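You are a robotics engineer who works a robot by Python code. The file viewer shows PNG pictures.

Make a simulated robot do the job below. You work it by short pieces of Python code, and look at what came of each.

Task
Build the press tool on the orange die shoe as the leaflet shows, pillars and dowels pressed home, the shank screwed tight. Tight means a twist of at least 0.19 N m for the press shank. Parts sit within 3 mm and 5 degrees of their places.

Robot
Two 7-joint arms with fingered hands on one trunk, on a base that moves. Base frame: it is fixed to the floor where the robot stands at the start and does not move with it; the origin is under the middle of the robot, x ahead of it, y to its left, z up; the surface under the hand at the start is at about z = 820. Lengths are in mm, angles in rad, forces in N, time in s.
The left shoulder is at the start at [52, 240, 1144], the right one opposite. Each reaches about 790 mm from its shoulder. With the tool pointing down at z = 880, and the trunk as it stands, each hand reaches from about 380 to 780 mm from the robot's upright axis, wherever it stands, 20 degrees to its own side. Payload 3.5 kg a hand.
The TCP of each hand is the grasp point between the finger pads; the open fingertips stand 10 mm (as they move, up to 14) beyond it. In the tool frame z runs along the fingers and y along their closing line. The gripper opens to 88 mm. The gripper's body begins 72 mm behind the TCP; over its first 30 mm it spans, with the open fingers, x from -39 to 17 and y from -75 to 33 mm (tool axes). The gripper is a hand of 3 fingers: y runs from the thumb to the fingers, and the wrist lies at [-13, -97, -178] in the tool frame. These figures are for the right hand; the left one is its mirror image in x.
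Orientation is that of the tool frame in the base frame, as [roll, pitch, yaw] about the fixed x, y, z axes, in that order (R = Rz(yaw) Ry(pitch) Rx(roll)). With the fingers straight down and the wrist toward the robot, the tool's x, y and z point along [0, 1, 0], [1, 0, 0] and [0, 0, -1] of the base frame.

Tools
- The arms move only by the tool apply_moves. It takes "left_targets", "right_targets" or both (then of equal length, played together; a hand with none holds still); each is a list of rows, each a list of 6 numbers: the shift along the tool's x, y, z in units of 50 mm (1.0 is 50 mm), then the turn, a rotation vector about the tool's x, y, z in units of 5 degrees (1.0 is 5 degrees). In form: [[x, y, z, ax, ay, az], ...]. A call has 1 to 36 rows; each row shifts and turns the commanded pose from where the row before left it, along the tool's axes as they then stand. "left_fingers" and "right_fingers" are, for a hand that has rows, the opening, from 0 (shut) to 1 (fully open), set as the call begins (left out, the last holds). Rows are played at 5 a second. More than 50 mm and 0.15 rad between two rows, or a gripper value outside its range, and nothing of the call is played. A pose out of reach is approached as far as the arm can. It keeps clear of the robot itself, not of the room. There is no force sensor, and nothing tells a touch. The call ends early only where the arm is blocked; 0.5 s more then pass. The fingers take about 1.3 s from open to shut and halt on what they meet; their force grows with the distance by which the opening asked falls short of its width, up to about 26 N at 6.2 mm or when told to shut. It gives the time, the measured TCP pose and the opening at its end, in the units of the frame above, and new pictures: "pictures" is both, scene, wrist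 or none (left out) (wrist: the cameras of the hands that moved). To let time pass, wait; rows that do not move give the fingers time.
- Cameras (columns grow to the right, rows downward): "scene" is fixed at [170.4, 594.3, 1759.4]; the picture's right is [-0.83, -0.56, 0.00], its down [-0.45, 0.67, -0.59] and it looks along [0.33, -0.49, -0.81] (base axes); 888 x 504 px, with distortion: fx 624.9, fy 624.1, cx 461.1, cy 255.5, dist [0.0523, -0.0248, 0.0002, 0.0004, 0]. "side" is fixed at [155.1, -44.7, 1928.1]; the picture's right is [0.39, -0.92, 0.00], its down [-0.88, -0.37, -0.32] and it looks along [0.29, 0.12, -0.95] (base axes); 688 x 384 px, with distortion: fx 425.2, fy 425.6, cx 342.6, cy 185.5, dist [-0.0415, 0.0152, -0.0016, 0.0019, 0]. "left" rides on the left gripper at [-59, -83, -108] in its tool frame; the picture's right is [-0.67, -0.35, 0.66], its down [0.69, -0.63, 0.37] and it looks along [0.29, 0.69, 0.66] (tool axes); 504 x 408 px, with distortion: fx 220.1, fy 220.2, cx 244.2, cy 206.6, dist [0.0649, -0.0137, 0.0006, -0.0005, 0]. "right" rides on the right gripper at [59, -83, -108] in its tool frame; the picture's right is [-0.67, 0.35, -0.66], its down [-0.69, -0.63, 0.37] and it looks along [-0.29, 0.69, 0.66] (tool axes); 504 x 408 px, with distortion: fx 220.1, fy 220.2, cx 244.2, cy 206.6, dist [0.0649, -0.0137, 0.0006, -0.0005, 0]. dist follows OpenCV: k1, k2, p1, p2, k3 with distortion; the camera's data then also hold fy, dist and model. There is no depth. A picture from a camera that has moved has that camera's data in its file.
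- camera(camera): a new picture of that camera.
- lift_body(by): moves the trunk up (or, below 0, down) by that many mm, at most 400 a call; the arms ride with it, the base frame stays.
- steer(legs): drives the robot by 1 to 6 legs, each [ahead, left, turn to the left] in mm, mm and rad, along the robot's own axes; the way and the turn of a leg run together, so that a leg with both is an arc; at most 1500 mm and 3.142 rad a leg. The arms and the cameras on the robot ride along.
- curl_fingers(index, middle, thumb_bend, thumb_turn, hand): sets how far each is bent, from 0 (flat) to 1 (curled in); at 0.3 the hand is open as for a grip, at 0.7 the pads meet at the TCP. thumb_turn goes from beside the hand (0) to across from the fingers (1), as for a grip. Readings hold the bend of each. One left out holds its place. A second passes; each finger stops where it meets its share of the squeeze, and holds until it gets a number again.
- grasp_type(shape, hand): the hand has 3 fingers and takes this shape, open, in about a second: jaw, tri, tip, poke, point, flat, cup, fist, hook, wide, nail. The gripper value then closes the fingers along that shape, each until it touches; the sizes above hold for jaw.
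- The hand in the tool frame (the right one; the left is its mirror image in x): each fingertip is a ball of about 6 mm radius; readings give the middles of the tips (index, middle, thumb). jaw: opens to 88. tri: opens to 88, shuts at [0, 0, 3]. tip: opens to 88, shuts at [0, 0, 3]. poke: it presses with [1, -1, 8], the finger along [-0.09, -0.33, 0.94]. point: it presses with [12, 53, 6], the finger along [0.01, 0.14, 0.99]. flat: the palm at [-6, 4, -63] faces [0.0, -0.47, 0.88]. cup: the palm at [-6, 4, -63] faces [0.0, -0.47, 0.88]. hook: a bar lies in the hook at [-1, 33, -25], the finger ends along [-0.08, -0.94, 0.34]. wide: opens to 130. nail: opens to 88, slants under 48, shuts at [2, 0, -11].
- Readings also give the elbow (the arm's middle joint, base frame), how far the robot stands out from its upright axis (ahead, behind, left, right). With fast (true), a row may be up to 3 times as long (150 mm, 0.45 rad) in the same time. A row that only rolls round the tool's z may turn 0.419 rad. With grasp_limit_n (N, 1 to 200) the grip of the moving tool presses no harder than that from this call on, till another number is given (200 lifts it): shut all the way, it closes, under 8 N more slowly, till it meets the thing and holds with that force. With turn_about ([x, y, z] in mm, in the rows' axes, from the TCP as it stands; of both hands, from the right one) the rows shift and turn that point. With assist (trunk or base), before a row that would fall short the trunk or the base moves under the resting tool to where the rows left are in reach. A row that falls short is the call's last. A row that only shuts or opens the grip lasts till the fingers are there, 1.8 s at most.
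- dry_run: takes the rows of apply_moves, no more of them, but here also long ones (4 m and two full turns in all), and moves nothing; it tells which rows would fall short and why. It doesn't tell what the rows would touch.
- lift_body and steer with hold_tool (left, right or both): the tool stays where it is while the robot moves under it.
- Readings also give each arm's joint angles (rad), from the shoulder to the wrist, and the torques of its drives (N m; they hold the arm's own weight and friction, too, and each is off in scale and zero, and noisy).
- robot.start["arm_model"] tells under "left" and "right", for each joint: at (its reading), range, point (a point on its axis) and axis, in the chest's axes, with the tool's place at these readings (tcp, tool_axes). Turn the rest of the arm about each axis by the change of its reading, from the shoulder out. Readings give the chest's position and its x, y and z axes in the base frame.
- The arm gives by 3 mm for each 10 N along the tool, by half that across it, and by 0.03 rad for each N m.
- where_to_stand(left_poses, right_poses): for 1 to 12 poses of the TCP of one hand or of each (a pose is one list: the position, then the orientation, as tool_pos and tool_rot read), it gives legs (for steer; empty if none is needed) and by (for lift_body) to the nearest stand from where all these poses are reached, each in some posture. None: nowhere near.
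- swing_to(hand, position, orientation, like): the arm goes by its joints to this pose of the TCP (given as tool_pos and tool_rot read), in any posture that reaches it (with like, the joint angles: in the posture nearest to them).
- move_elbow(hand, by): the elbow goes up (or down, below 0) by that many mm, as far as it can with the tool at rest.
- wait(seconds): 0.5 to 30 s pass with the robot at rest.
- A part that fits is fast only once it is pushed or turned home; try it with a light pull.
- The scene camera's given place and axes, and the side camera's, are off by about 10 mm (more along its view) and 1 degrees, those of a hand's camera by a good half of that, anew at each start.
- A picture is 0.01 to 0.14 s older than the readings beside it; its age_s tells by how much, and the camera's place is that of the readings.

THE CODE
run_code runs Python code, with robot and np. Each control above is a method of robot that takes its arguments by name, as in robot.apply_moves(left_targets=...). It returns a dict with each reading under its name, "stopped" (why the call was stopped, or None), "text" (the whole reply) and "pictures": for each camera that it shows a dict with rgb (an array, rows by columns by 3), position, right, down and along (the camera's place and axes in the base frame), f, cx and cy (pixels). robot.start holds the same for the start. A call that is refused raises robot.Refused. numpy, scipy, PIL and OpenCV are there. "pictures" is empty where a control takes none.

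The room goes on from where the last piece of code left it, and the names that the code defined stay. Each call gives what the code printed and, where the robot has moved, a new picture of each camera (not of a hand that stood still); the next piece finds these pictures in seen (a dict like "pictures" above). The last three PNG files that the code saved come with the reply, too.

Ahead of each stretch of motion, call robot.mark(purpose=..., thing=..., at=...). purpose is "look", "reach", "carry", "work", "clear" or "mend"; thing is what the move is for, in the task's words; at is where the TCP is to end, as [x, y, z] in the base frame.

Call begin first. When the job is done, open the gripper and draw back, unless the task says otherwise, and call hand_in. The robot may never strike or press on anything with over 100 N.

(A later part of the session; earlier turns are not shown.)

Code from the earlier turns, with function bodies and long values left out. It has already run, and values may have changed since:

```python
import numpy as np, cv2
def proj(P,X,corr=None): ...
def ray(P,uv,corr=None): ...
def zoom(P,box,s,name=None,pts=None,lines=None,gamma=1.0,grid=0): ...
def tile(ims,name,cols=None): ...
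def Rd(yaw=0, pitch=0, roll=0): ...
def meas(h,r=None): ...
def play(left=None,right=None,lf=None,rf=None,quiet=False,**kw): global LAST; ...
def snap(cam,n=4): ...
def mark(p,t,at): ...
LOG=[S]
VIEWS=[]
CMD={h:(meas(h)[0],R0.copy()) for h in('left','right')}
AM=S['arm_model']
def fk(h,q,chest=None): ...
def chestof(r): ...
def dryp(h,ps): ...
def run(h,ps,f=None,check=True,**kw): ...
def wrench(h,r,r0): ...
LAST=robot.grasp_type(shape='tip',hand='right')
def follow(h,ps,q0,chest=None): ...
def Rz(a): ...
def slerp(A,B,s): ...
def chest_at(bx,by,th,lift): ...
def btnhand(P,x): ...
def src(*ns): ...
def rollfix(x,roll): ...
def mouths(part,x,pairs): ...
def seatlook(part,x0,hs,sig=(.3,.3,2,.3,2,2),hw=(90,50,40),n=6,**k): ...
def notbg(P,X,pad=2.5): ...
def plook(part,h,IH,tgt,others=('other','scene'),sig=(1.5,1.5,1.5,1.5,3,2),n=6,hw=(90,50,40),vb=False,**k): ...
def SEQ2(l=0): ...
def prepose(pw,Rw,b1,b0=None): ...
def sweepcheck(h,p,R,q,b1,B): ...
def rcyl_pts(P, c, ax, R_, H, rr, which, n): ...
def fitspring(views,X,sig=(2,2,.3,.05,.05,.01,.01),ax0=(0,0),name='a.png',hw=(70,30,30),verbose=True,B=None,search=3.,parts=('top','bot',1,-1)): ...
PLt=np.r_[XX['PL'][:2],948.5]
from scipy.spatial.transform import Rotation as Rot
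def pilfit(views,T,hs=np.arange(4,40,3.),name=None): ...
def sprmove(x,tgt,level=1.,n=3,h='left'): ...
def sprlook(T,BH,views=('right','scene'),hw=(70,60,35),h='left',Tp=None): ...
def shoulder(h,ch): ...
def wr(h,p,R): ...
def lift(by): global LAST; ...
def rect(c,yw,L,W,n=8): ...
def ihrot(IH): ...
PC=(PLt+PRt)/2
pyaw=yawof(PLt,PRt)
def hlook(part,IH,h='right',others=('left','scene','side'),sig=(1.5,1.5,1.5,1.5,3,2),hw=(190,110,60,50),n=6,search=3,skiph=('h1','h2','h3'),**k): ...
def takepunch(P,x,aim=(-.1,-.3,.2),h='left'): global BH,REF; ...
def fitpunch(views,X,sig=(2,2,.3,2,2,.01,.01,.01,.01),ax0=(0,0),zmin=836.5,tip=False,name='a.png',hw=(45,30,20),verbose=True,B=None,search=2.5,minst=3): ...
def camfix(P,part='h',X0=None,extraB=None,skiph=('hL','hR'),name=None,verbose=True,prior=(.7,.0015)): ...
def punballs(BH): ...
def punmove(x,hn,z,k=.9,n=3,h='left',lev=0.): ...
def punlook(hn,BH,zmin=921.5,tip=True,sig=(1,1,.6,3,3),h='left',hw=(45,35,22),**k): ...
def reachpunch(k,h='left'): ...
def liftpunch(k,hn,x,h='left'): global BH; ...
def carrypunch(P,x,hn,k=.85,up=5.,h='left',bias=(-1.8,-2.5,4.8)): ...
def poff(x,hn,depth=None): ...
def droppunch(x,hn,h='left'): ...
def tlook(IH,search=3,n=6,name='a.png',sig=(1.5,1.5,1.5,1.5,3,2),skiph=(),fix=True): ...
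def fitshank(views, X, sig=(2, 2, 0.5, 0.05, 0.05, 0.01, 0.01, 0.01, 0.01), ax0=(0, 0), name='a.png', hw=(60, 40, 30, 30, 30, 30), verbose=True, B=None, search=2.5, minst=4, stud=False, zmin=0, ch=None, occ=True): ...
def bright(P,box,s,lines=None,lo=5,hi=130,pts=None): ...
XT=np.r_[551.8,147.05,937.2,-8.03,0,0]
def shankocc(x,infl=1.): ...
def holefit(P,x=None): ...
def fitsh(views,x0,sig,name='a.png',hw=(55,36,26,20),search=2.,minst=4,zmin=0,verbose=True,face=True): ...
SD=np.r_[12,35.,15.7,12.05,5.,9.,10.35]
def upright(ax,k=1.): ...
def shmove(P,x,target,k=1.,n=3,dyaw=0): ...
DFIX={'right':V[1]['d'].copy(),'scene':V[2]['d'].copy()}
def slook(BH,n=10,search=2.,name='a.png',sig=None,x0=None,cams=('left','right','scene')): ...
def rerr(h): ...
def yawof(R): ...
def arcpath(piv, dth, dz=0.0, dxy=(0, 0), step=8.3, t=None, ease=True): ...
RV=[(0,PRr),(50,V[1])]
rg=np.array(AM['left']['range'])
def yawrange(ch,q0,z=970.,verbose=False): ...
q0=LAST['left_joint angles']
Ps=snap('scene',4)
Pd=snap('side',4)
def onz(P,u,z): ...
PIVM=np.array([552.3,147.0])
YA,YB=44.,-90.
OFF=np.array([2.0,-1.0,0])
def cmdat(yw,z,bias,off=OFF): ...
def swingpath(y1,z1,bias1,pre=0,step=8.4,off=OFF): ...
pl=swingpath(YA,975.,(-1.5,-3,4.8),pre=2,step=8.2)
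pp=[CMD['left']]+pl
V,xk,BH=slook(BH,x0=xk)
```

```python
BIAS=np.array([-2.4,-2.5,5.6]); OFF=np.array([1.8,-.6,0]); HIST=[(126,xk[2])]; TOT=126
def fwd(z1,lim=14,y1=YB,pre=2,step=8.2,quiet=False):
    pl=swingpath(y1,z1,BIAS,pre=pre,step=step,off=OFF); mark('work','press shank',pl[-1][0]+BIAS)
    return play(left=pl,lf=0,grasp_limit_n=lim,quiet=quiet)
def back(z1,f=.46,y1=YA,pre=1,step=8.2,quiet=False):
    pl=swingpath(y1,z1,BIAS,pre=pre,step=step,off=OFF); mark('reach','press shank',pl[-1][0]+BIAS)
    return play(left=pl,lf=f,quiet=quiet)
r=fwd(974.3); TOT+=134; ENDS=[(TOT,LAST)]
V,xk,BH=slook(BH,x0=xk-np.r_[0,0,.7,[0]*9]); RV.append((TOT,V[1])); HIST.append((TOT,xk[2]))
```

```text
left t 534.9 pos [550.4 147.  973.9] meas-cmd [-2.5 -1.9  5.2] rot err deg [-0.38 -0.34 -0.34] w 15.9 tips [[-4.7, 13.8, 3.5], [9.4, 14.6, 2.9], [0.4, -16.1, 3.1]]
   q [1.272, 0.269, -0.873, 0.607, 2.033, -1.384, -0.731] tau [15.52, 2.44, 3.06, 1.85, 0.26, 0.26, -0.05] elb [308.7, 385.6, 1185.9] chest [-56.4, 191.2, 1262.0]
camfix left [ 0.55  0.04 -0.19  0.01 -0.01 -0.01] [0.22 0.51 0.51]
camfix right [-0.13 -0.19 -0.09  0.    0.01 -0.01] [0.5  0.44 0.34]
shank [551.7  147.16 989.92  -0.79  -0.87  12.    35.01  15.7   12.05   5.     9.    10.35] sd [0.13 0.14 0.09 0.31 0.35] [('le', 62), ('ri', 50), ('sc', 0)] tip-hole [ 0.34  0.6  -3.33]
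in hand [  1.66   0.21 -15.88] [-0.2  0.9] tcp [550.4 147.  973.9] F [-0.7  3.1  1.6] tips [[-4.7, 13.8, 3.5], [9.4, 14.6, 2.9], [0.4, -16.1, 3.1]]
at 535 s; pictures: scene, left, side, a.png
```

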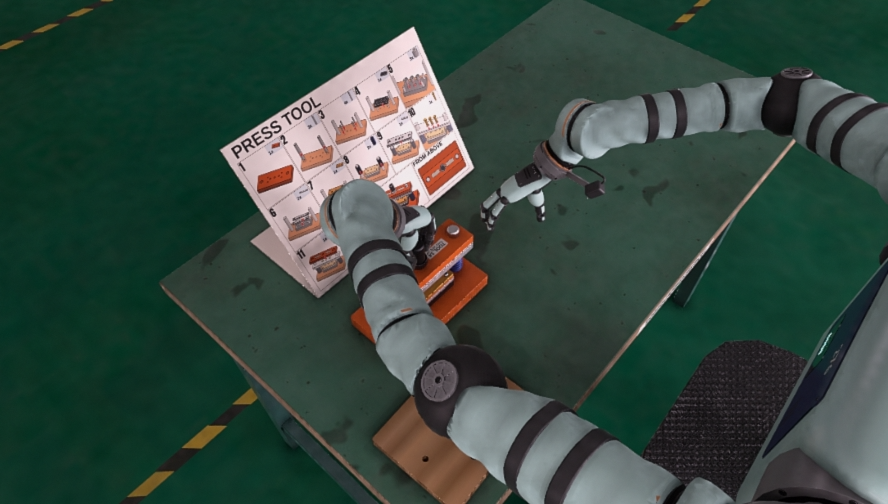

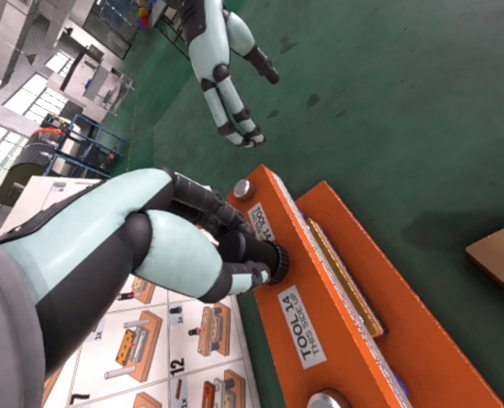

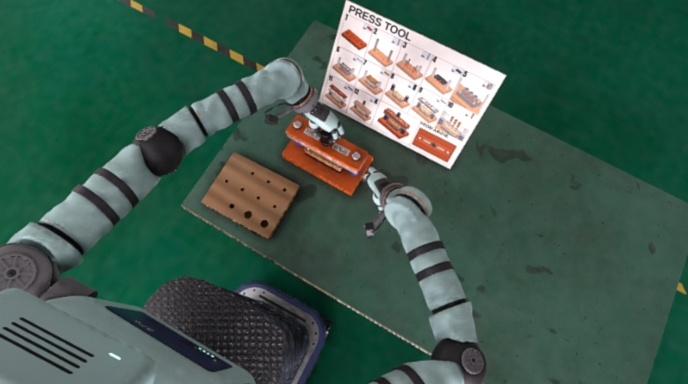

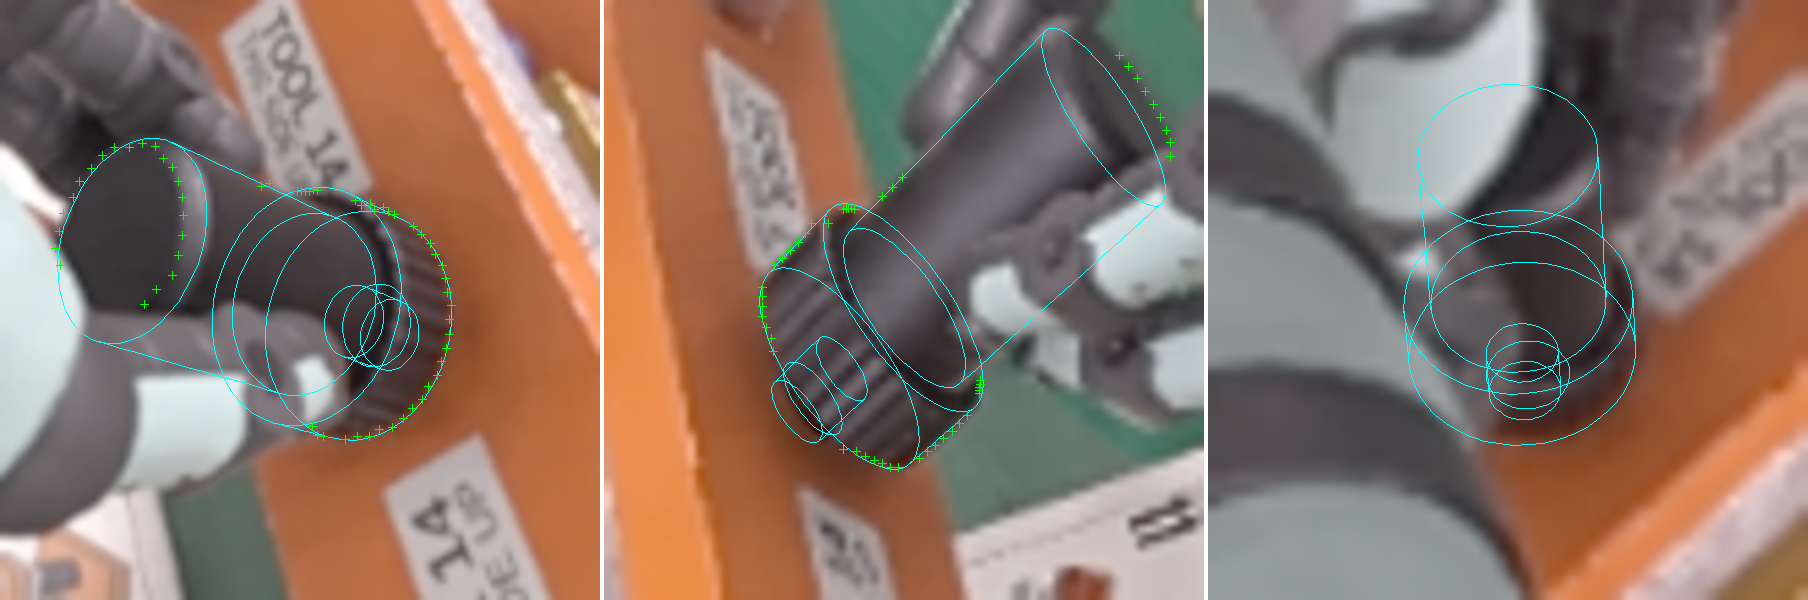

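```python
def depth(x,name=None):
    V=[snap(c_,8) for c_ in('left','right','scene')]; x0=np.r_[551.7,147.1,x[2],0,0,SD]
    for P_ in V[:2]: camfix(P_,'t',XT,extraB=shankocc(x0),skiph=('tL','tR','tM'),verbose=False)
    V[2]['d']=DFIX['scene'].copy(); sig=np.r_[.2,.2,1.5,.3,.3,[.01]*7]
    x=fitsh(V,x0,sig,search=2,name=None,verbose=False,zmin=XT[2]+.3); x=fitsh(V,x,sig,search=1.5,name=name,zmin=XT[2]+.3,verbose=False)
    BH=btnhand(V[0],x[:5]); print('TOT',TOT,'top',x[:5].round(2),'gap',round(x[2]-47.05-XT[2],2),'in hand',BH[0].round(1),'q',np.round(LAST['left_joint angles'],2).tolist(),'tau',LAST['left_joint torques'],'tips',LAST['left_fingertips'])
    return V,x
for i in range(2):
    z=xk[2]-16
    r=back(z,quiet=True); V,xk=depth(xk)
    if r['stopped']: print(r['stopped']); break
    r=fwd(z-1.1,quiet=True); TOT+=134; ENDS.append((TOT,LAST)); V,xk=depth(xk-np.r_[0,0,.9,[0]*9],name='a.png'); RV.append((TOT,V[1])); HIST.append((TOT,xk[2]))
    if r['stopped']: print(r['stopped']); break
```

```text
TOT 260 top [551.51 146.71 989.89  -0.05   0.36] gap 5.64 in hand [  1.6  -2.1 -17.5] q [1.38, 0.07, -1.17, 0.73, 1.26, -1.93, 2.42] tau [15.91, 2.25, 3.53, 1.07, -0.25, -0.02, 0.0] tips [[-5.1, 26.0, 5.2], [9.1, 25.6, 3.7], [-0.7, -26.7, 2.4]]
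TOT 394 top [551.78 147.24 989.27  -0.29  -0.18] gap 5.02 in hand [  3.2  -0.9 -17.6] q [1.28, 0.27, -0.91, 0.6, 2.07, -1.36, -0.74] tau [15.95, 2.3, 2.84, 2.21, 0.21, 0.59, -0.04] tips [[-4.7, 13.5, 2.9], [8.8, 14.1, 2.9], [-0.3, -15.7, 2.3]]
TOT 394 top [551.53 147.01 989.25  -0.25   0.72] gap 5.0 in hand [  0.8   0.8 -18.2] q [1.4, 0.07, -1.24, 0.74, 1.32, -1.9, 2.44] tau [15.39, 3.14, 3.42, 1.0, -0.38, -0.06, 0.0] tips [[-5.3, 25.8, 3.2], [9.1, 25.9, 3.3], [0.1, -27.9, 2.2]]
TOT 528 top [551.7  147.09 988.91  -0.27  -0.49] gap 4.66 in hand [  2.1   0.3 -17.6] q [1.28, 0.3, -0.97, 0.64, 2.1, -1.33, -0.74] tau [15.44, 2.06, 3.37, 2.98, 0.96, -0.09, 0.22] tips [[-3.9, 14.2, 3.2], [9.7, 12.7, 3.9], [0.8, -15.9, 2.8]]
at 556 s; pictures: scene, left, side, a.png
```

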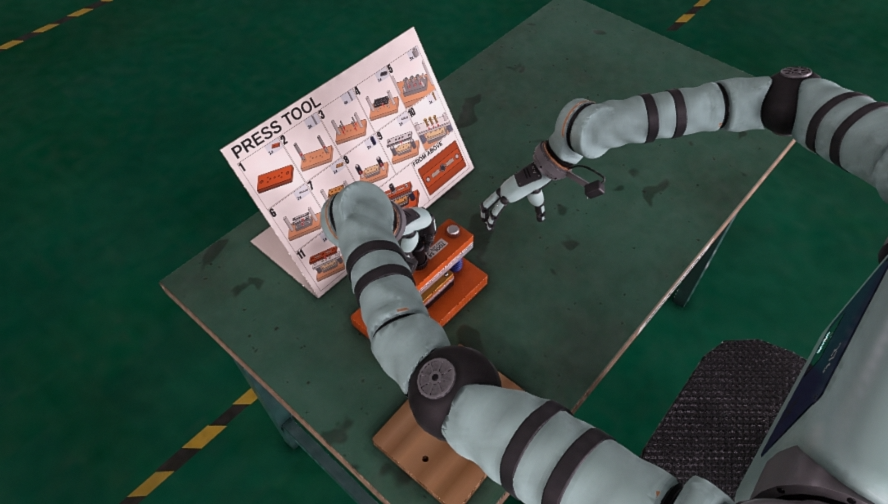

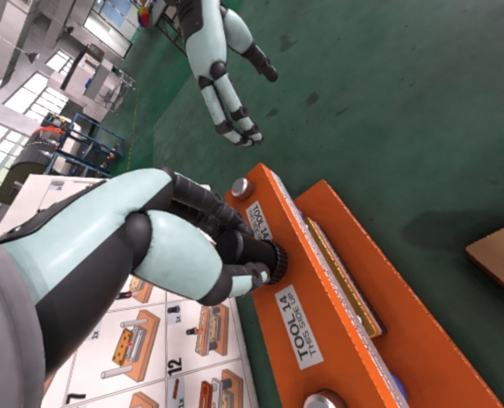

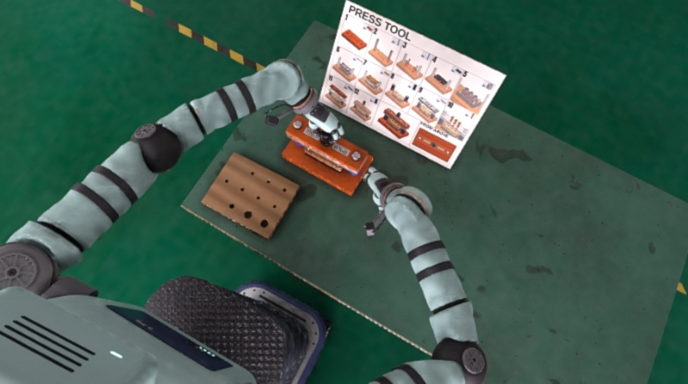

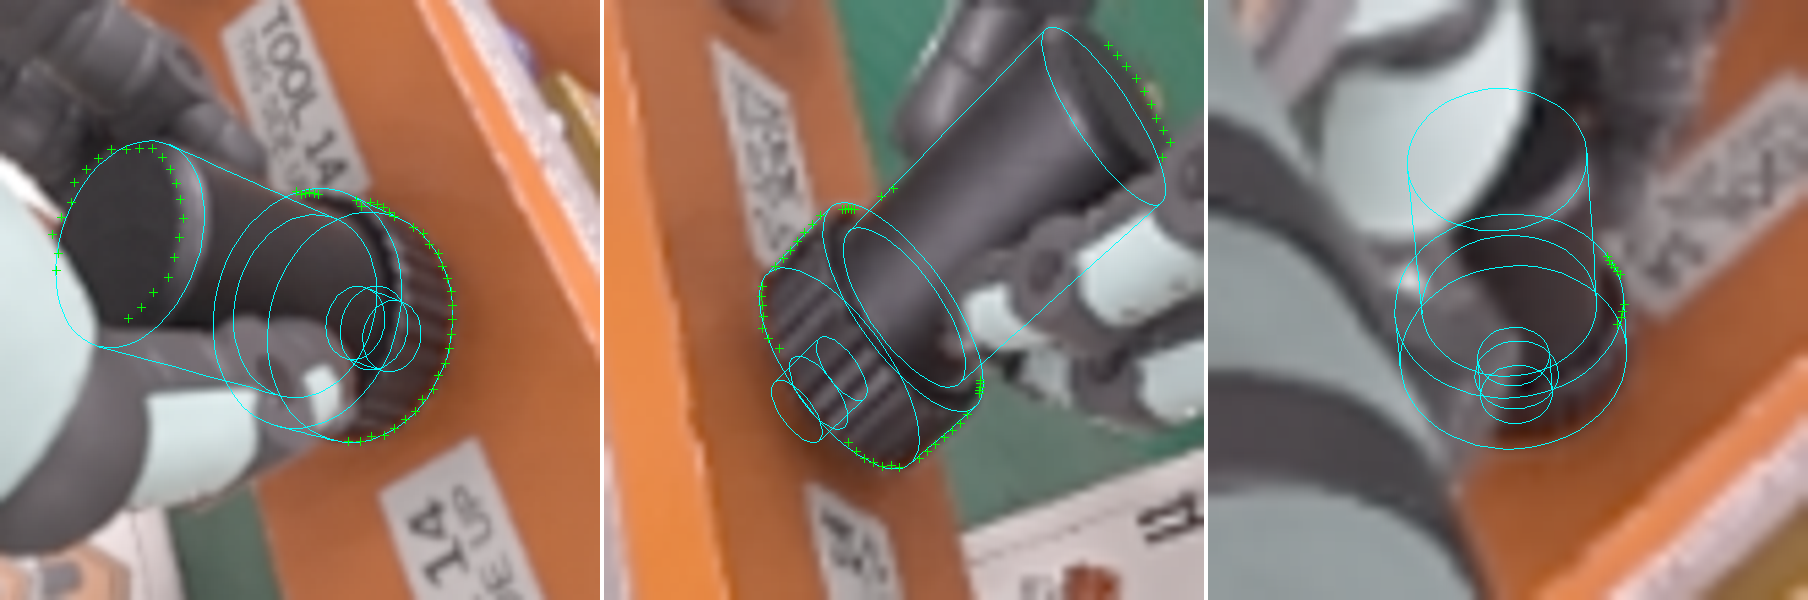

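```python
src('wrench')
for i,j in((2,1),(2,0),(1,0)): print(i,j,wrench('left',ENDS[i][1],ENDS[j][1]))
p,R,pts,axs=fk('left',LAST['left_joint angles'],chestof(LAST)); print((axs@R).round(2),((pts-p)@R).round())
print(rerr('left')[0].round(1),Rot.from_matrix(rerr('left')[1]).as_rotvec(degrees=True).round(2))
ims=[]
for T_,P_ in RV[1:]:
    u=proj(P_,XT[:3]+[0,0,8]).round(); ims.append(zoom(P_,(u[0]-24,u[1]-24,u[0]+24,u[1]+24),6.2,gamma=.55))
tile(ims,'a.png')
# leaflet: sharpest stored view of the finished tool
best=[]
for P_ in VIEWS if isinstance(VIEWS,list) else VIEWS.values():
    pass
print(type(VIEWS),len(VIEWS))
```

```text
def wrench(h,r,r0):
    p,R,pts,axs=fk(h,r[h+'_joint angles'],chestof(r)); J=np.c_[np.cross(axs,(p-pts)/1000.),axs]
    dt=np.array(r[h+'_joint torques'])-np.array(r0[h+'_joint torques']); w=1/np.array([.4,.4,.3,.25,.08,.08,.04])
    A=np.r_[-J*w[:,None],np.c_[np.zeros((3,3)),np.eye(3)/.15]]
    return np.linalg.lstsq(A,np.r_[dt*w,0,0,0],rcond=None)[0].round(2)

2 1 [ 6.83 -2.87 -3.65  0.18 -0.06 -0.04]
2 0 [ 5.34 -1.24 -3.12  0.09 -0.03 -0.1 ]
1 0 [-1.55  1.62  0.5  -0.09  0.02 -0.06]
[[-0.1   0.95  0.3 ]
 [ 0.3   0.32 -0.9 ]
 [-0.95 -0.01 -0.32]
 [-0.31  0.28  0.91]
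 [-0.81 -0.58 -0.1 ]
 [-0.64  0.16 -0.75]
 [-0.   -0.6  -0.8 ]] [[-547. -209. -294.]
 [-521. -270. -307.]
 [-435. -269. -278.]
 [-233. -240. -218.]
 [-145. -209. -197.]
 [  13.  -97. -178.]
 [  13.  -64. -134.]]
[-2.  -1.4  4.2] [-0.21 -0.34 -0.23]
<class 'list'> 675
at 556 s; pictures: a.png
```

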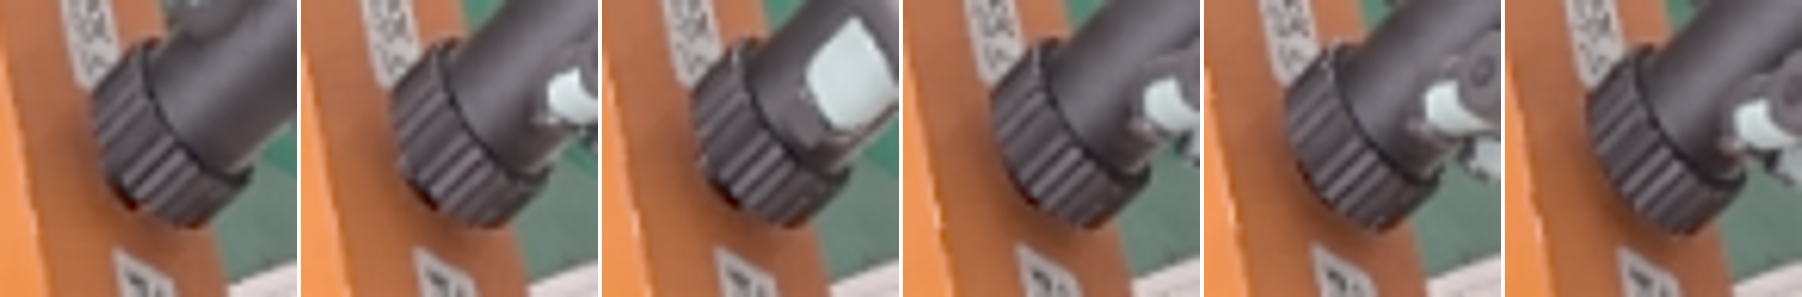

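```python
BIAS=np.array([-2.3,-2.1,5.0])
for i in range(3):
    z=xk[2]-17
    r=back(z,quiet=True)
    if r['stopped']: print(r['stopped']); break
    r=fwd(z-.6,lim=12,quiet=True); TOT+=134; ENDS.append((TOT,LAST)); V,xk=depth(xk-np.r_[0,0,.56,[0]*9],name='a.png'); RV.append((TOT,V[1])); HIST.append((TOT,xk[2]))
    print('   W',wrench('left',LAST,ENDS[1][1]),rerr('left')[0].round(1))
    if r['stopped']: print(r['stopped']); break
```

```text
TOT 662 top [551.76 147.06 988.18  -0.5   -0.51] gap 3.93 in hand [  2.3   0.4 -17.8] q [1.29, 0.3, -1.01, 0.64, 2.14, -1.32, -0.75] tau [16.87, 0.85, 3.8, 2.83, 1.15, 0.08, 0.11] tips [[-4.9, 13.8, 3.5], [9.3, 14.5, 2.6], [-1.9, -16.1, 1.5]]
   W [ 5.81 -1.41 -4.44  0.14 -0.07  0.09] [-1.5 -1.3  4.1]
TOT 796 top [551.62 146.99 987.53  -0.36  -0.37] gap 3.28 in hand [  1.9   0.1 -17.6] q [1.3, 0.32, -1.05, 0.65, 2.18, -1.3, -0.75] tau [15.78, 0.08, 3.15, 3.05, 1.4, -0.56, 0.29] tips [[-6.3, 14.3, 2.7], [8.8, 14.1, 2.6], [0.2, -15.6, 2.3]]
   W [10.3  -2.96 -4.58  0.14 -0.12  0.05] [-3.  -2.4  4. ]
TOT 930 top [551.44 146.97 986.82  -0.52  -0.37] gap 2.57 in hand [  1.7   0.9 -16.8] q [1.31, 0.34, -1.1, 0.69, 2.2, -1.26, -0.74] tau [15.82, -1.79, 4.12, 4.73, 2.21, -0.67, 0.45] tips [[-5.4, 14.5, 2.8], [9.6, 13.7, 4.1], [1.5, -16.5, 3.1]]
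   W [14.56 -1.78 -6.8   0.19 -0.12  0.04] [-2.4 -2.   5.6]
at 588 s; pictures: scene, side, a.png
```

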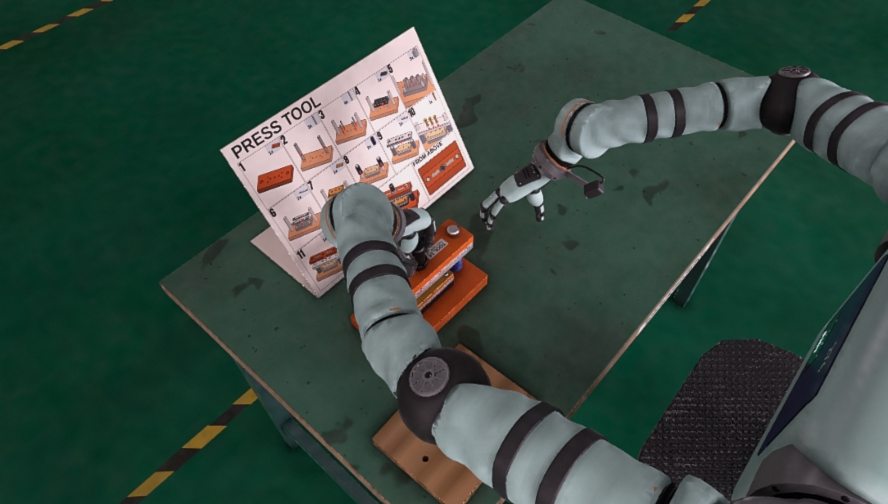

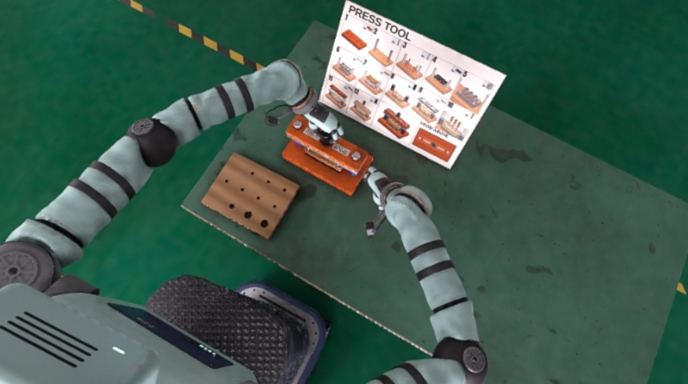

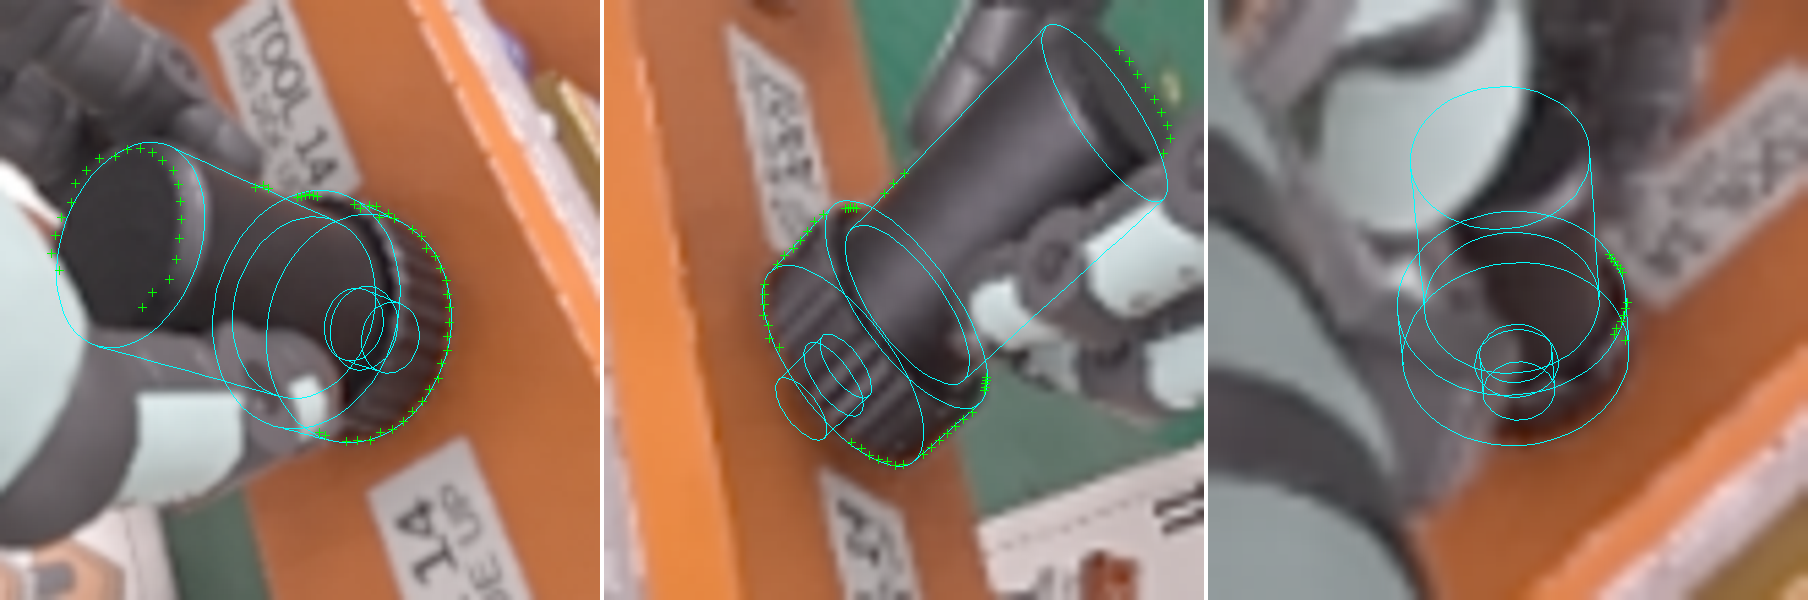

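```python
BA_,BB_=np.array([-2.3,-2.1,5.0]),np.array([-3.8,-2.0,5.4])
for i in range(3):
    z=xk[2]-17; BIAS=BA_
    r=back(z,quiet=True)
    if r['stopped']: print(r['stopped']); break
    print('   start',meas('left')[0].round(1),rerr('left')[0].round(1)); BIAS=BB_
    r=fwd(z-.6,lim=12,quiet=True); TOT+=134; ENDS.append((TOT,LAST)); V,xk=depth(xk-np.r_[0,0,.6,[0]*9],name='a.png'); RV.append((TOT,V[1])); HIST.append((TOT,xk[2]))
    W_=wrench('left',LAST,ENDS[1][1]); print('   W',W_,rerr('left')[0].round(1)); BB_=BB_-np.r_[np.clip(W_[:2]*.06,-.7,.7),0]
    if r['stopped']: print(r['stopped']); break
```

```text
start [546.3 146.7 970.3] [-10.   -1.5   5.5]
TOT 1064 top [551.71 147.12 986.2   -0.44  -0.35] gap 1.95 in hand [  1.7   3.  -16.8] q [1.32, 0.34, -1.13, 0.68, 2.23, -1.25, -0.76] tau [12.9, -4.66, 2.82, 5.06, 2.27, -0.74, 0.52] tips [[-4.5, 18.0, 2.6], [10.4, 14.3, 3.2], [0.7, -13.6, 1.7]]
   W [15.32  1.64 -0.43  0.21 -0.18  0.01] [-4.   1.9  5.7]
   start [548.  145.7 967.5] [-8.3 -2.5  3.3]
TOT 1198 top [551.7  147.12 985.66  -0.48  -0.59] gap 1.41 in hand [  1.4   3.1 -17.3] q [1.33, 0.33, -1.17, 0.65, 2.27, -1.24, -0.79] tau [14.49, -2.73, 3.42, 4.4, 2.0, -0.28, 0.38] tips [[-4.0, 17.6, 3.3], [10.3, 15.0, 3.0], [1.4, -12.6, 1.8]]
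   W [11.33  1.25 -2.05  0.27 -0.16  0.03] [-4.4  0.3  5.4]
   start [547.7 144.7 967.3] [-8.6 -3.5  3.6]
TOT 1332 top [551.9  147.11 985.09  -0.6   -0.77] gap 0.84 in hand [  1.4   3.  -18.6] q [1.34, 0.32, -1.2, 0.62, 2.31, -1.23, -0.81] tau [15.19, -2.2, 3.75, 4.1, 1.79, 0.0, 0.27] tips [[-4.9, 18.2, 2.7], [9.0, 16.1, 3.3], [-1.7, -13.9, 1.7]]
   W [ 8.8   1.83 -2.09  0.25 -0.13  0.05] [-5.1  1.7  3.8]
at 621 s; pictures: scene, left, side, a.png
```

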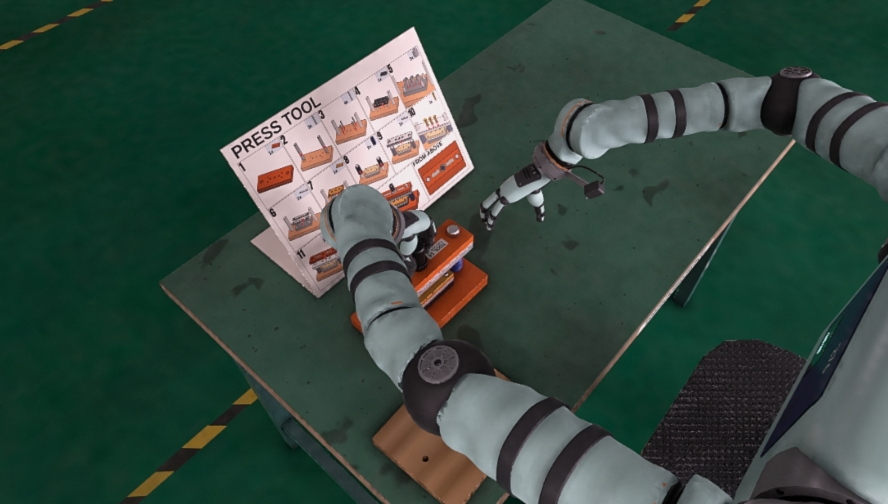

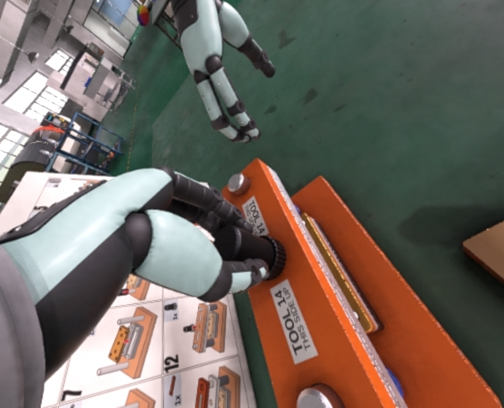

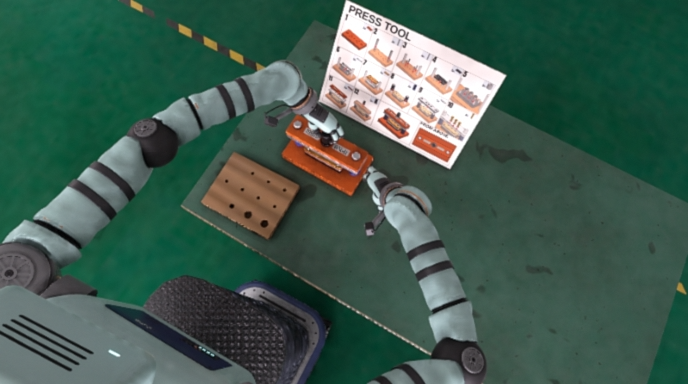

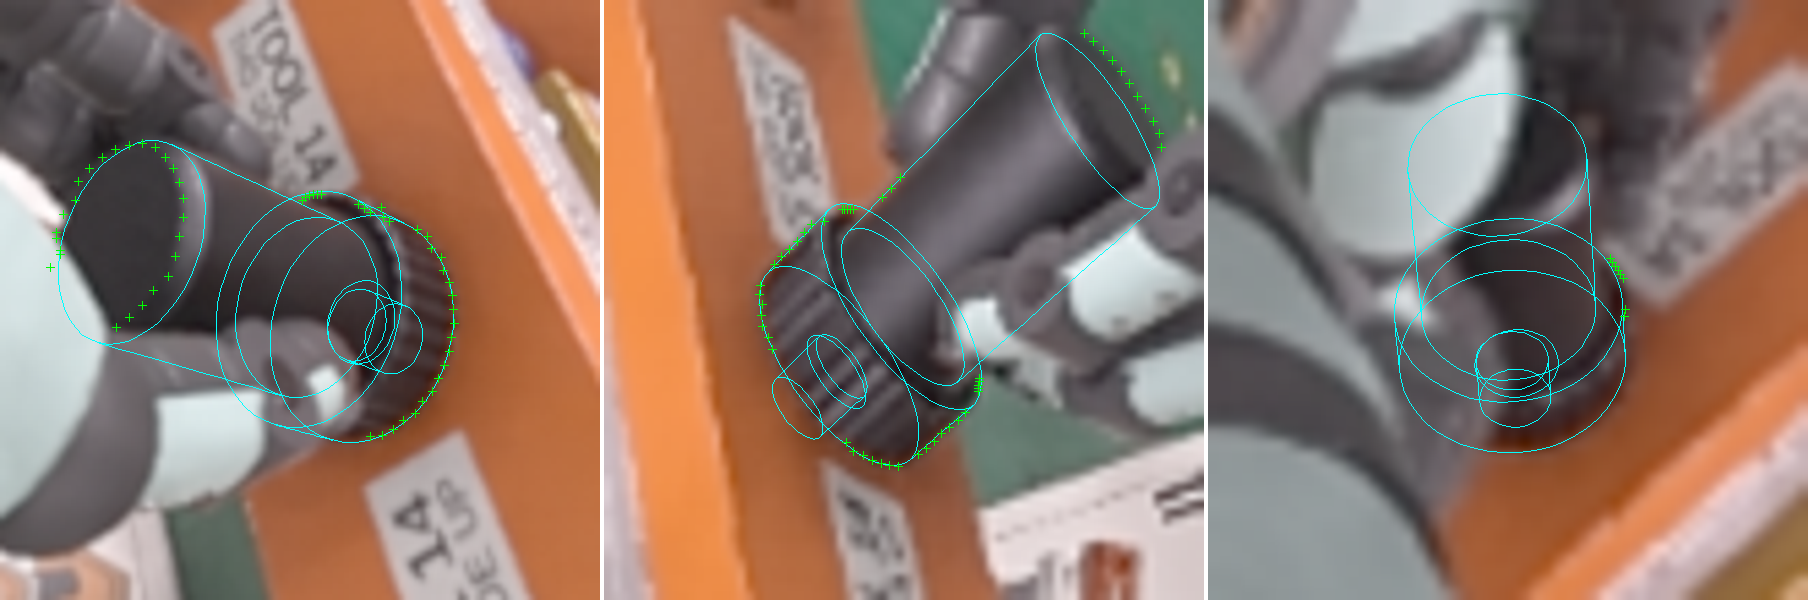

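```python
for l in LOG[-24:]:
    print(round(l['t'],1),np.round(l['left_tool_pos'],1),np.round(l['right_tool_pos'],1),np.round(l['robot x, y, heading'],3),np.round(l['chest position'],1),np.round(l['left_joint angles'],2).tolist(),l['stopped'])
print(LAST['text'][:1500])
```

```text
516.7 [553.9 143.7 999. ] [466.1 -13.9 943.5] [-42.5   188.4    -0.096] [ -54.8  189.9 1262.8] [1.28, 0.1, -0.92, 0.92, 1.07, -2.05, 2.29] None
517.9 [553.1 145.4 981.6] [466.1 -13.7 943.6] [-42.5   188.4    -0.096] [ -54.8  190.1 1262.8] [1.29, 0.05, -0.95, 0.81, 1.04, -2.01, 2.25] None
518.8 [554.6 145.6 979.4] [466.1 -13.7 943.6] [-42.5   188.4    -0.096] [ -54.8  190.  1262.8] [1.29, 0.04, -0.96, 0.78, 1.02, -2.0, 2.25] None
519.4 [554.5 146.5 976.1] [466.1 -13.8 943.7] [-42.5   188.4    -0.096] [ -54.9  190.  1262.9] [1.29, 0.03, -0.97, 0.78, 1.02, -1.99, 2.24] None
521.4 [552.7 144.7 977.1] [464.5 -13.8 943.2] [-42.5   188.4    -0.096] [ -54.5  190.4 1261.9] [1.18, 0.38, -1.09, 1.26, 0.98, -1.42, 1.38] None
524.1 [549.7 146.1 977. ] [464.5 -14.1 943.2] [-42.5   188.4    -0.096] [ -54.9  189.2 1263.1] [1.22, 0.34, -0.88, 0.78, 1.98, -1.29, -0.71] None
529.6 [553.  146.7 976. ] [464.6 -14.2 943.1] [-42.5   188.4    -0.096] [ -56.5  189.5 1260.3] [1.34, 0.05, -1.06, 0.75, 1.18, -1.99, 2.42] None
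534.9 [550.4 147.  973.9] [464.6 -13.3 943.3] [-42.5   188.5    -0.096] [ -56.4  191.2 1262. ] [1.27, 0.27, -0.87, 0.61, 2.03, -1.38, -0.73] None
540.3 [555.  146.6 973.9] [464.6 -14.1 943.2] [-42.5   188.4    -0.096] [ -55.7  189.4 1262.3] [1.38, 0.07, -1.17, 0.73, 1.26, -1.93, 2.42] None
545.4 [550.  145.9 971.9] [464.3 -13.5 943.4] [-42.5   188.5    -0.096] [ -55.1  190.2 1262.9] [1.28, 0.27, -0.91, 0.6, 2.07, -1.36, -0.74] None
550.7 [552.2 146.3 971.2] [464.5 -14.3 943.2] [-42.5   188.4    -0.096] [ -55.6  189.9 1264.8] [1.4, 0.07, -1.24, 0.74, 1.32, -1.9, 2.44] None
555.9 [550.9 147.5 970.8] [467.1 -13.5 942.7] [-42.5   188.4    -0.096] [ -53.1  189.2 1262.4] [1.28, 0.3, -0.97, 0.64, 2.1, -1.33, -0.74] None
561.2 [551.1 145.  970.8] [466.7 -13.9 942.9] [-42.5   188.4    -0.096] [ -54.8  189.  1261.5] [1.44, 0.09, -1.35, 0.75, 1.41, -1.87, 2.46] None
566.8 [551.3 147.2 970.4] [467.  -13.  942.8] [-42.5   188.4    -0.096] [ -53.2  190.1 1261.4] [1.29, 0.3, -1.01, 0.64, 2.14, -1.32, -0.75] None
572.0 [550.7 145.3 970.8] [467.  -14.5 944.3] [-42.5   188.4    -0.096] [ -54.7  188.5 1263.1] [1.47, 0.1, -1.42, 0.76, 1.48, -1.84, 2.48] None
577.2 [549.8 146.1 969.6] [467.  -13.8 941.9] [-42.5   188.4    -0.096] [ -51.6  190.1 1260.9] [1.3, 0.32, -1.05, 0.65, 2.18, -1.3, -0.75] None
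582.4 [548.3 145.8 971.1] [465.8 -14.1 942.7] [-42.5   188.4    -0.096] [ -56.6  189.2 1263.7] [1.5, 0.11, -1.52, 0.78, 1.56, -1.8, 2.49] None
587.9 [550.4 146.5 970.5] [468.  -13.  943.1] [-42.5   188.4    -0.096] [ -50.4  189.7 1262.3] [1.31, 0.34, -1.1, 0.69, 2.2, -1.26, -0.74] None
593.2 [546.3 146.7 970.3] [468. -14. 943.] [-42.5   188.4    -0.096] [ -55.7  189.2 1263.3] [1.54, 0.12, -1.62, 0.79, 1.63, -1.74, 2.5] None
599.2 [550.3 150.3 969.5] [467.5 -13.4 942.4] [-42.4   188.4    -0.096] [ -51.9  192.4 1261. ] [1.32, 0.34, -1.13, 0.68, 2.23, -1.25, -0.76] None
604.3 [548.  145.7 967.5] [465.4 -14.6 943.1] [-42.5   188.4    -0.096] [ -55.2  190.3 1262.3] [1.59, 0.1, -1.74, 0.78, 1.72, -1.68, 2.49] None
610.4 [550.6 148.8 968.6] [466.8 -11.8 941.7] [-42.4   188.4    -0.096] [ -53.   190.  1263.1] [1.33, 0.33, -1.17, 0.65, 2.27, -1.24, -0.79] None
615.7 [547.7 144.7 967.3] [465.8 -14.3 943.4] [-42.5   188.4    -0.096] [ -55.3  190.2 1260.6] [1.64, 0.09, -1.84, 0.78, 1.81, -1.62, 2.47] None
621.3 [550.6 150.3 966.5] [466.5 -12.6 943.2] [-42.5   188.4    -0.096] [ -54.   191.1 1264. ] [1.34, 0.32, -1.2, 0.62, 2.31, -1.23, -0.81] None
t: 621.3
left_tool_pos: [550.6, 150.3, 966.5]
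left_tool_rot: [3.14, -0.007, 0.0]
left_gripper_width: 20.4
left_shape: jaw
left_bend: [0.6, 0.61, 0.63, 1.0]
left_fingertips: [[-4.9, 18.2, 2.7], [9.0, 16.1, 3.3], [-1.7, -13.9, 1.7]]
left_joint angles: [1.339, 0.323, -1.204, 0.623, 2.309, -1.232, -0.81]
left_joint torques: [15.19, -2.2, 3.75, 4.1, 1.79, 0.0, 0.27]
left_elbow: [316.6, 394.5, 1201.0]
right_tool_pos: [466.5, -12.6, 943.2]
right_tool_rot: [3.133, -0.009, 2.332]
right_gripper_width: 76.3
right_shape: jaw
right_bend: [0.36, 0.36, 0.35, 0.98]
right_fingertips: [[5.1, 43.3, 2.5], [-9.5, 44.2, 2.9], [-0.2, -43.6, 3.2]]
right_joint angles: [0.909, 0.89, -1.007, 1.587, 1.513, -0.951, 0.185]
right_joint torques: [12.75, 4.18, 6.19, 2.31, -0.02, 0.26, 0.04]
right_elbow: [169.8, -253.9, 1161.1]
left joints allow a turn about the tool's z of: [0.0, -0.698]
trunk travel left (down, up): [-337.0, 117.0]
robot x, y, heading: [-42.5, 188.4, -0.096]
stands out: [651.0, 262.0, 313.0, 494.0]
chest position: [-54.0, 191.1, 1264.0]
chest axes: [[0.9945, -0.0963, -0.0419], [0.0963, 0.9954, -0.0006], [0.0418, -0.0034, 0.9991]]
at 621 s; pictures: none, as the robot has not moved
```

```python
BIAS=np.array([-7.8,-2.8,4.0]); OFF=np.array([1.8,-.3,0])
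r=back(950.5,f=.57,y1=36,pre=2)
V,xk=depth(xk,name='a.png'); FREE=LAST; print(btnhand(V[0],xk[:5]))
```

```text
left t 626.5 pos [553.7 146.5 949.2] meas-cmd [-7.7 -2.   2.7] rot err deg [-0.42  0.09 -0.24] w 49.1 tips [[-4.9, 31.4, 3.1], [10.2, 30.9, 2.8], [0.1, -32.0, 1.8]]
   q [1.635, 0.108, -1.934, 0.819, 1.754, -1.438, 2.342] tau [15.55, 4.14, 3.06, -2.47, -0.29, -0.16, 0.09] elb [302.6, 306.4, 1254.3] chest [-53.9, 188.9, 1262.2]
TOT 1332 top [551.39 147.38 986.39  -0.1    0.77] gap 2.14 in hand [  0.4  -1.7 -37.1] q [1.64, 0.11, -1.93, 0.82, 1.75, -1.44, 2.34] tau [15.55, 4.14, 3.06, -2.47, -0.29, -0.16, 0.09] tips [[-4.9, 31.4, 3.1], [10.2, 30.9, 2.8], [0.1, -32.0, 1.8]]
(array([  0.39591034,  -1.67917989, -37.10800842]), array([ 0.00141628, -0.00131304, -0.99999814]))
at 626 s; pictures: scene, left, side, a.png
```

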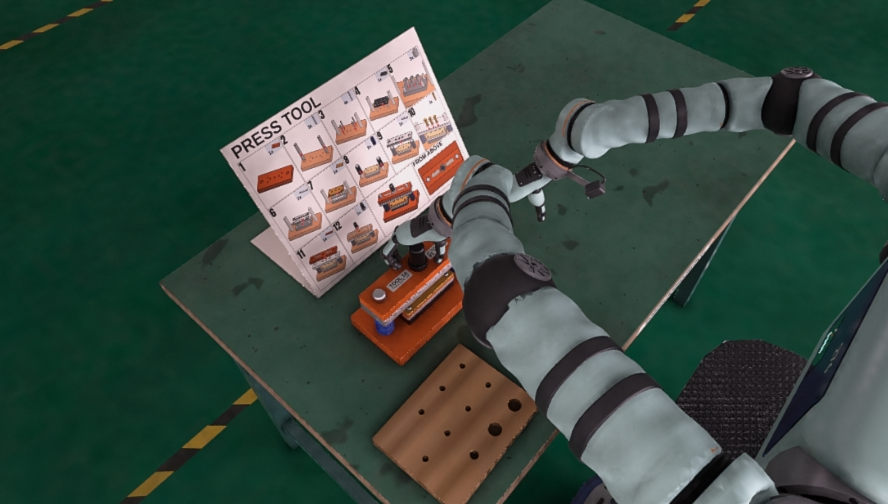

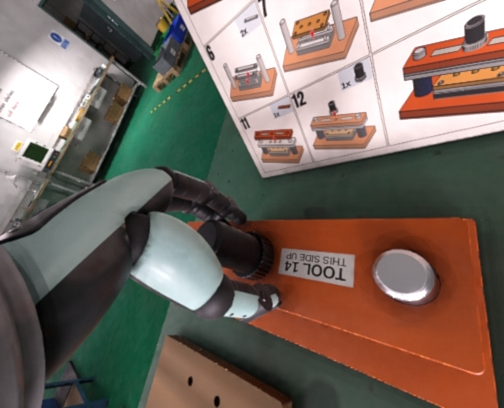

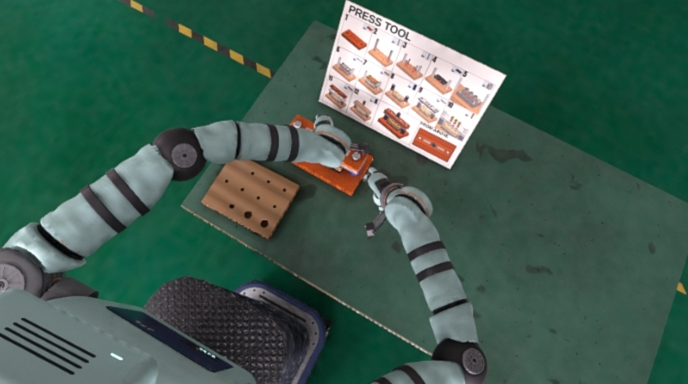

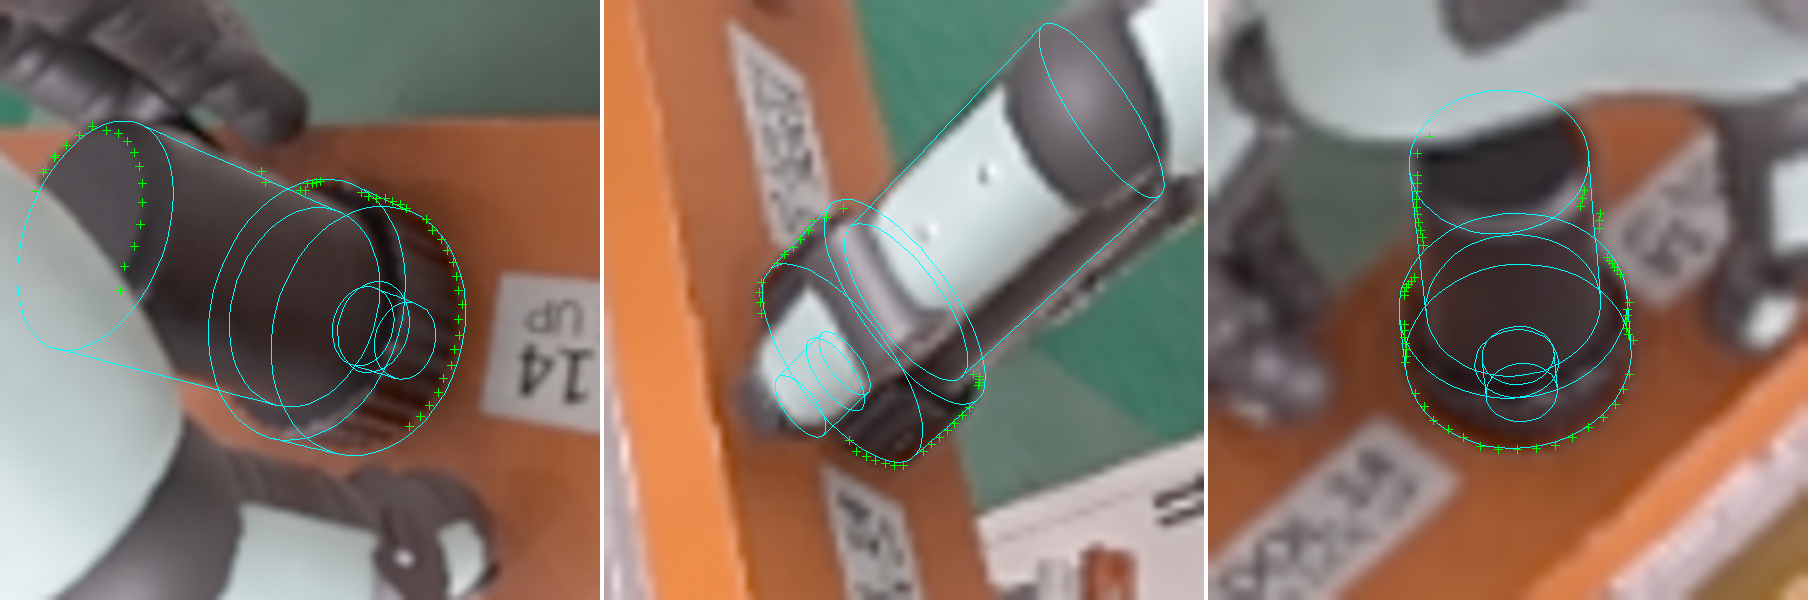

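```python
import cv2
RV.append((TOT+.5,V[1]))
def shift(A,B,box):
    x0,y0,x1,y1=[int(v) for v in box]; a=A['f32'].mean(2).astype(np.float32); b=B['f32'].mean(2).astype(np.float32)
    W=np.array([[1,0,x0],[0,1,y0]],np.float32)
    try: cc,W=cv2.findTransformECC(a[y0:y1,x0:x1].copy(),b,W,cv2.MOTION_TRANSLATION,(3,100,1e-6),None,3)
    except Exception as e: return np.array([np.nan]*3)
    return np.array([W[0,2]-x0,W[1,2]-y0,cc])
A=RV[3][1]
def bx(X,w): u=proj(A,np.array(X,float)); return (u[0]-w,u[1]-w,u[0]+w,u[1]+w)
Rp=Rz(pyaw); bs={'shoeL':bx(np.r_[PC[:2],840]+Rp@[-68,120,0],12),'dowel':bx(np.r_[PC[:2],875]+Rp@[-30,-45,0],12),'pilL':bx(PLt,9),'labL':bx(XT[:3]+Rp@[0,52,0],8),'labR':bx(XT[:3]+Rp@[0,-45,0],10)}
for T_,P_ in RV[3:]:
    print(T_,{k:shift(A,P_,b)[:2].round(2).tolist() for k,b in bs.items()},P_['d'][:3].round(2))
ims=[]
for T_,P_ in (RV[3],RV[-3],RV[-2],RV[-1]):
    s_=shift(A,P_,bs['dowel']); u=proj(A,XT[:3]+[0,0,8]).round()+s_[:2].round(); ims.append(zoom(P_,(u[0]-28,u[1]-28,u[0]+28,u[1]+28),8,gamma=.55))
tile(ims,'a.png')
```

```text
126 {'shoeL': [-0.05, 0.03], 'dowel': [0.02, -0.03], 'pilL': [0.02, -0.02], 'labL': [0.01, 0.05], 'labR': [0.0, 0.01]} [ 0.25 -0.3   0.1 ]
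260 {'shoeL': [0.56, 0.41], 'dowel': [0.2, 1.03], 'pilL': [0.2, 0.5], 'labL': [0.25, 0.62], 'labR': [0.22, 0.76]} [ 0.1  -0.23  0.08]
394 {'shoeL': [0.45, 0.35], 'dowel': [0.25, 0.78], 'pilL': [0.38, 0.66], 'labL': [0.24, 0.68], 'labR': [0.31, 0.73]} [ 0.13 -0.3   0.04]
528 {'shoeL': [-0.53, -0.07], 'dowel': [-0.15, 0.47], 'pilL': [0.03, -0.04], 'labL': [-0.14, -0.11], 'labR': [-0.08, 0.22]} [-0.23 -0.28 -0.07]
662 {'shoeL': [-0.33, -0.03], 'dowel': [-0.08, 0.88], 'pilL': [0.26, 0.4], 'labL': [-0.05, 0.15], 'labR': [0.06, 0.53]} [-0.12 -0.2  -0.04]
796 {'shoeL': [-0.67, -0.4], 'dowel': [-0.23, 0.24], 'pilL': [-0.06, -0.38], 'labL': [-0.29, -0.53], 'labR': [-0.22, -0.14]} [ 0.01 -0.39 -0.05]
930 {'shoeL': [-0.77, -0.68], 'dowel': [-0.44, 0.13], 'pilL': [-0.2, -0.84], 'labL': [-0.33, -0.83], 'labR': [-0.33, -0.26]} [-0.29  0.38  0.01]
1064 {'shoeL': [-0.69, -0.43], 'dowel': [-0.29, 0.78], 'pilL': [-0.01, -0.26], 'labL': [-0.2, -0.31], 'labR': [-0.14, 0.41]} [-0.36 -0.77 -0.16]
1198 {'shoeL': [-0.63, -0.04], 'dowel': [-0.16, 0.86], 'pilL': [0.19, -0.08], 'labL': [-0.04, 0.01], 'labR': [-0.09, 0.53]} [ 0.25 -0.54 -0.18]
1332 {'shoeL': [-0.5, -0.02], 'dowel': [-0.1, 0.9], 'pilL': [0.31, 0.35], 'labL': [0.04, 0.26], 'labR': [-0.0, 0.81]} [-0.37 -0.55  0.01]
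1332.5 {'shoeL': [-0.47, 0.11], 'dowel': [-0.08, -0.05], 'pilL': [0.05, -0.08], 'labL': [-0.16, -0.09], 'labR': [-0.06, 0.05]} [-0.36 -0.33 -0.15]
at 626 s; pictures: a.png
```

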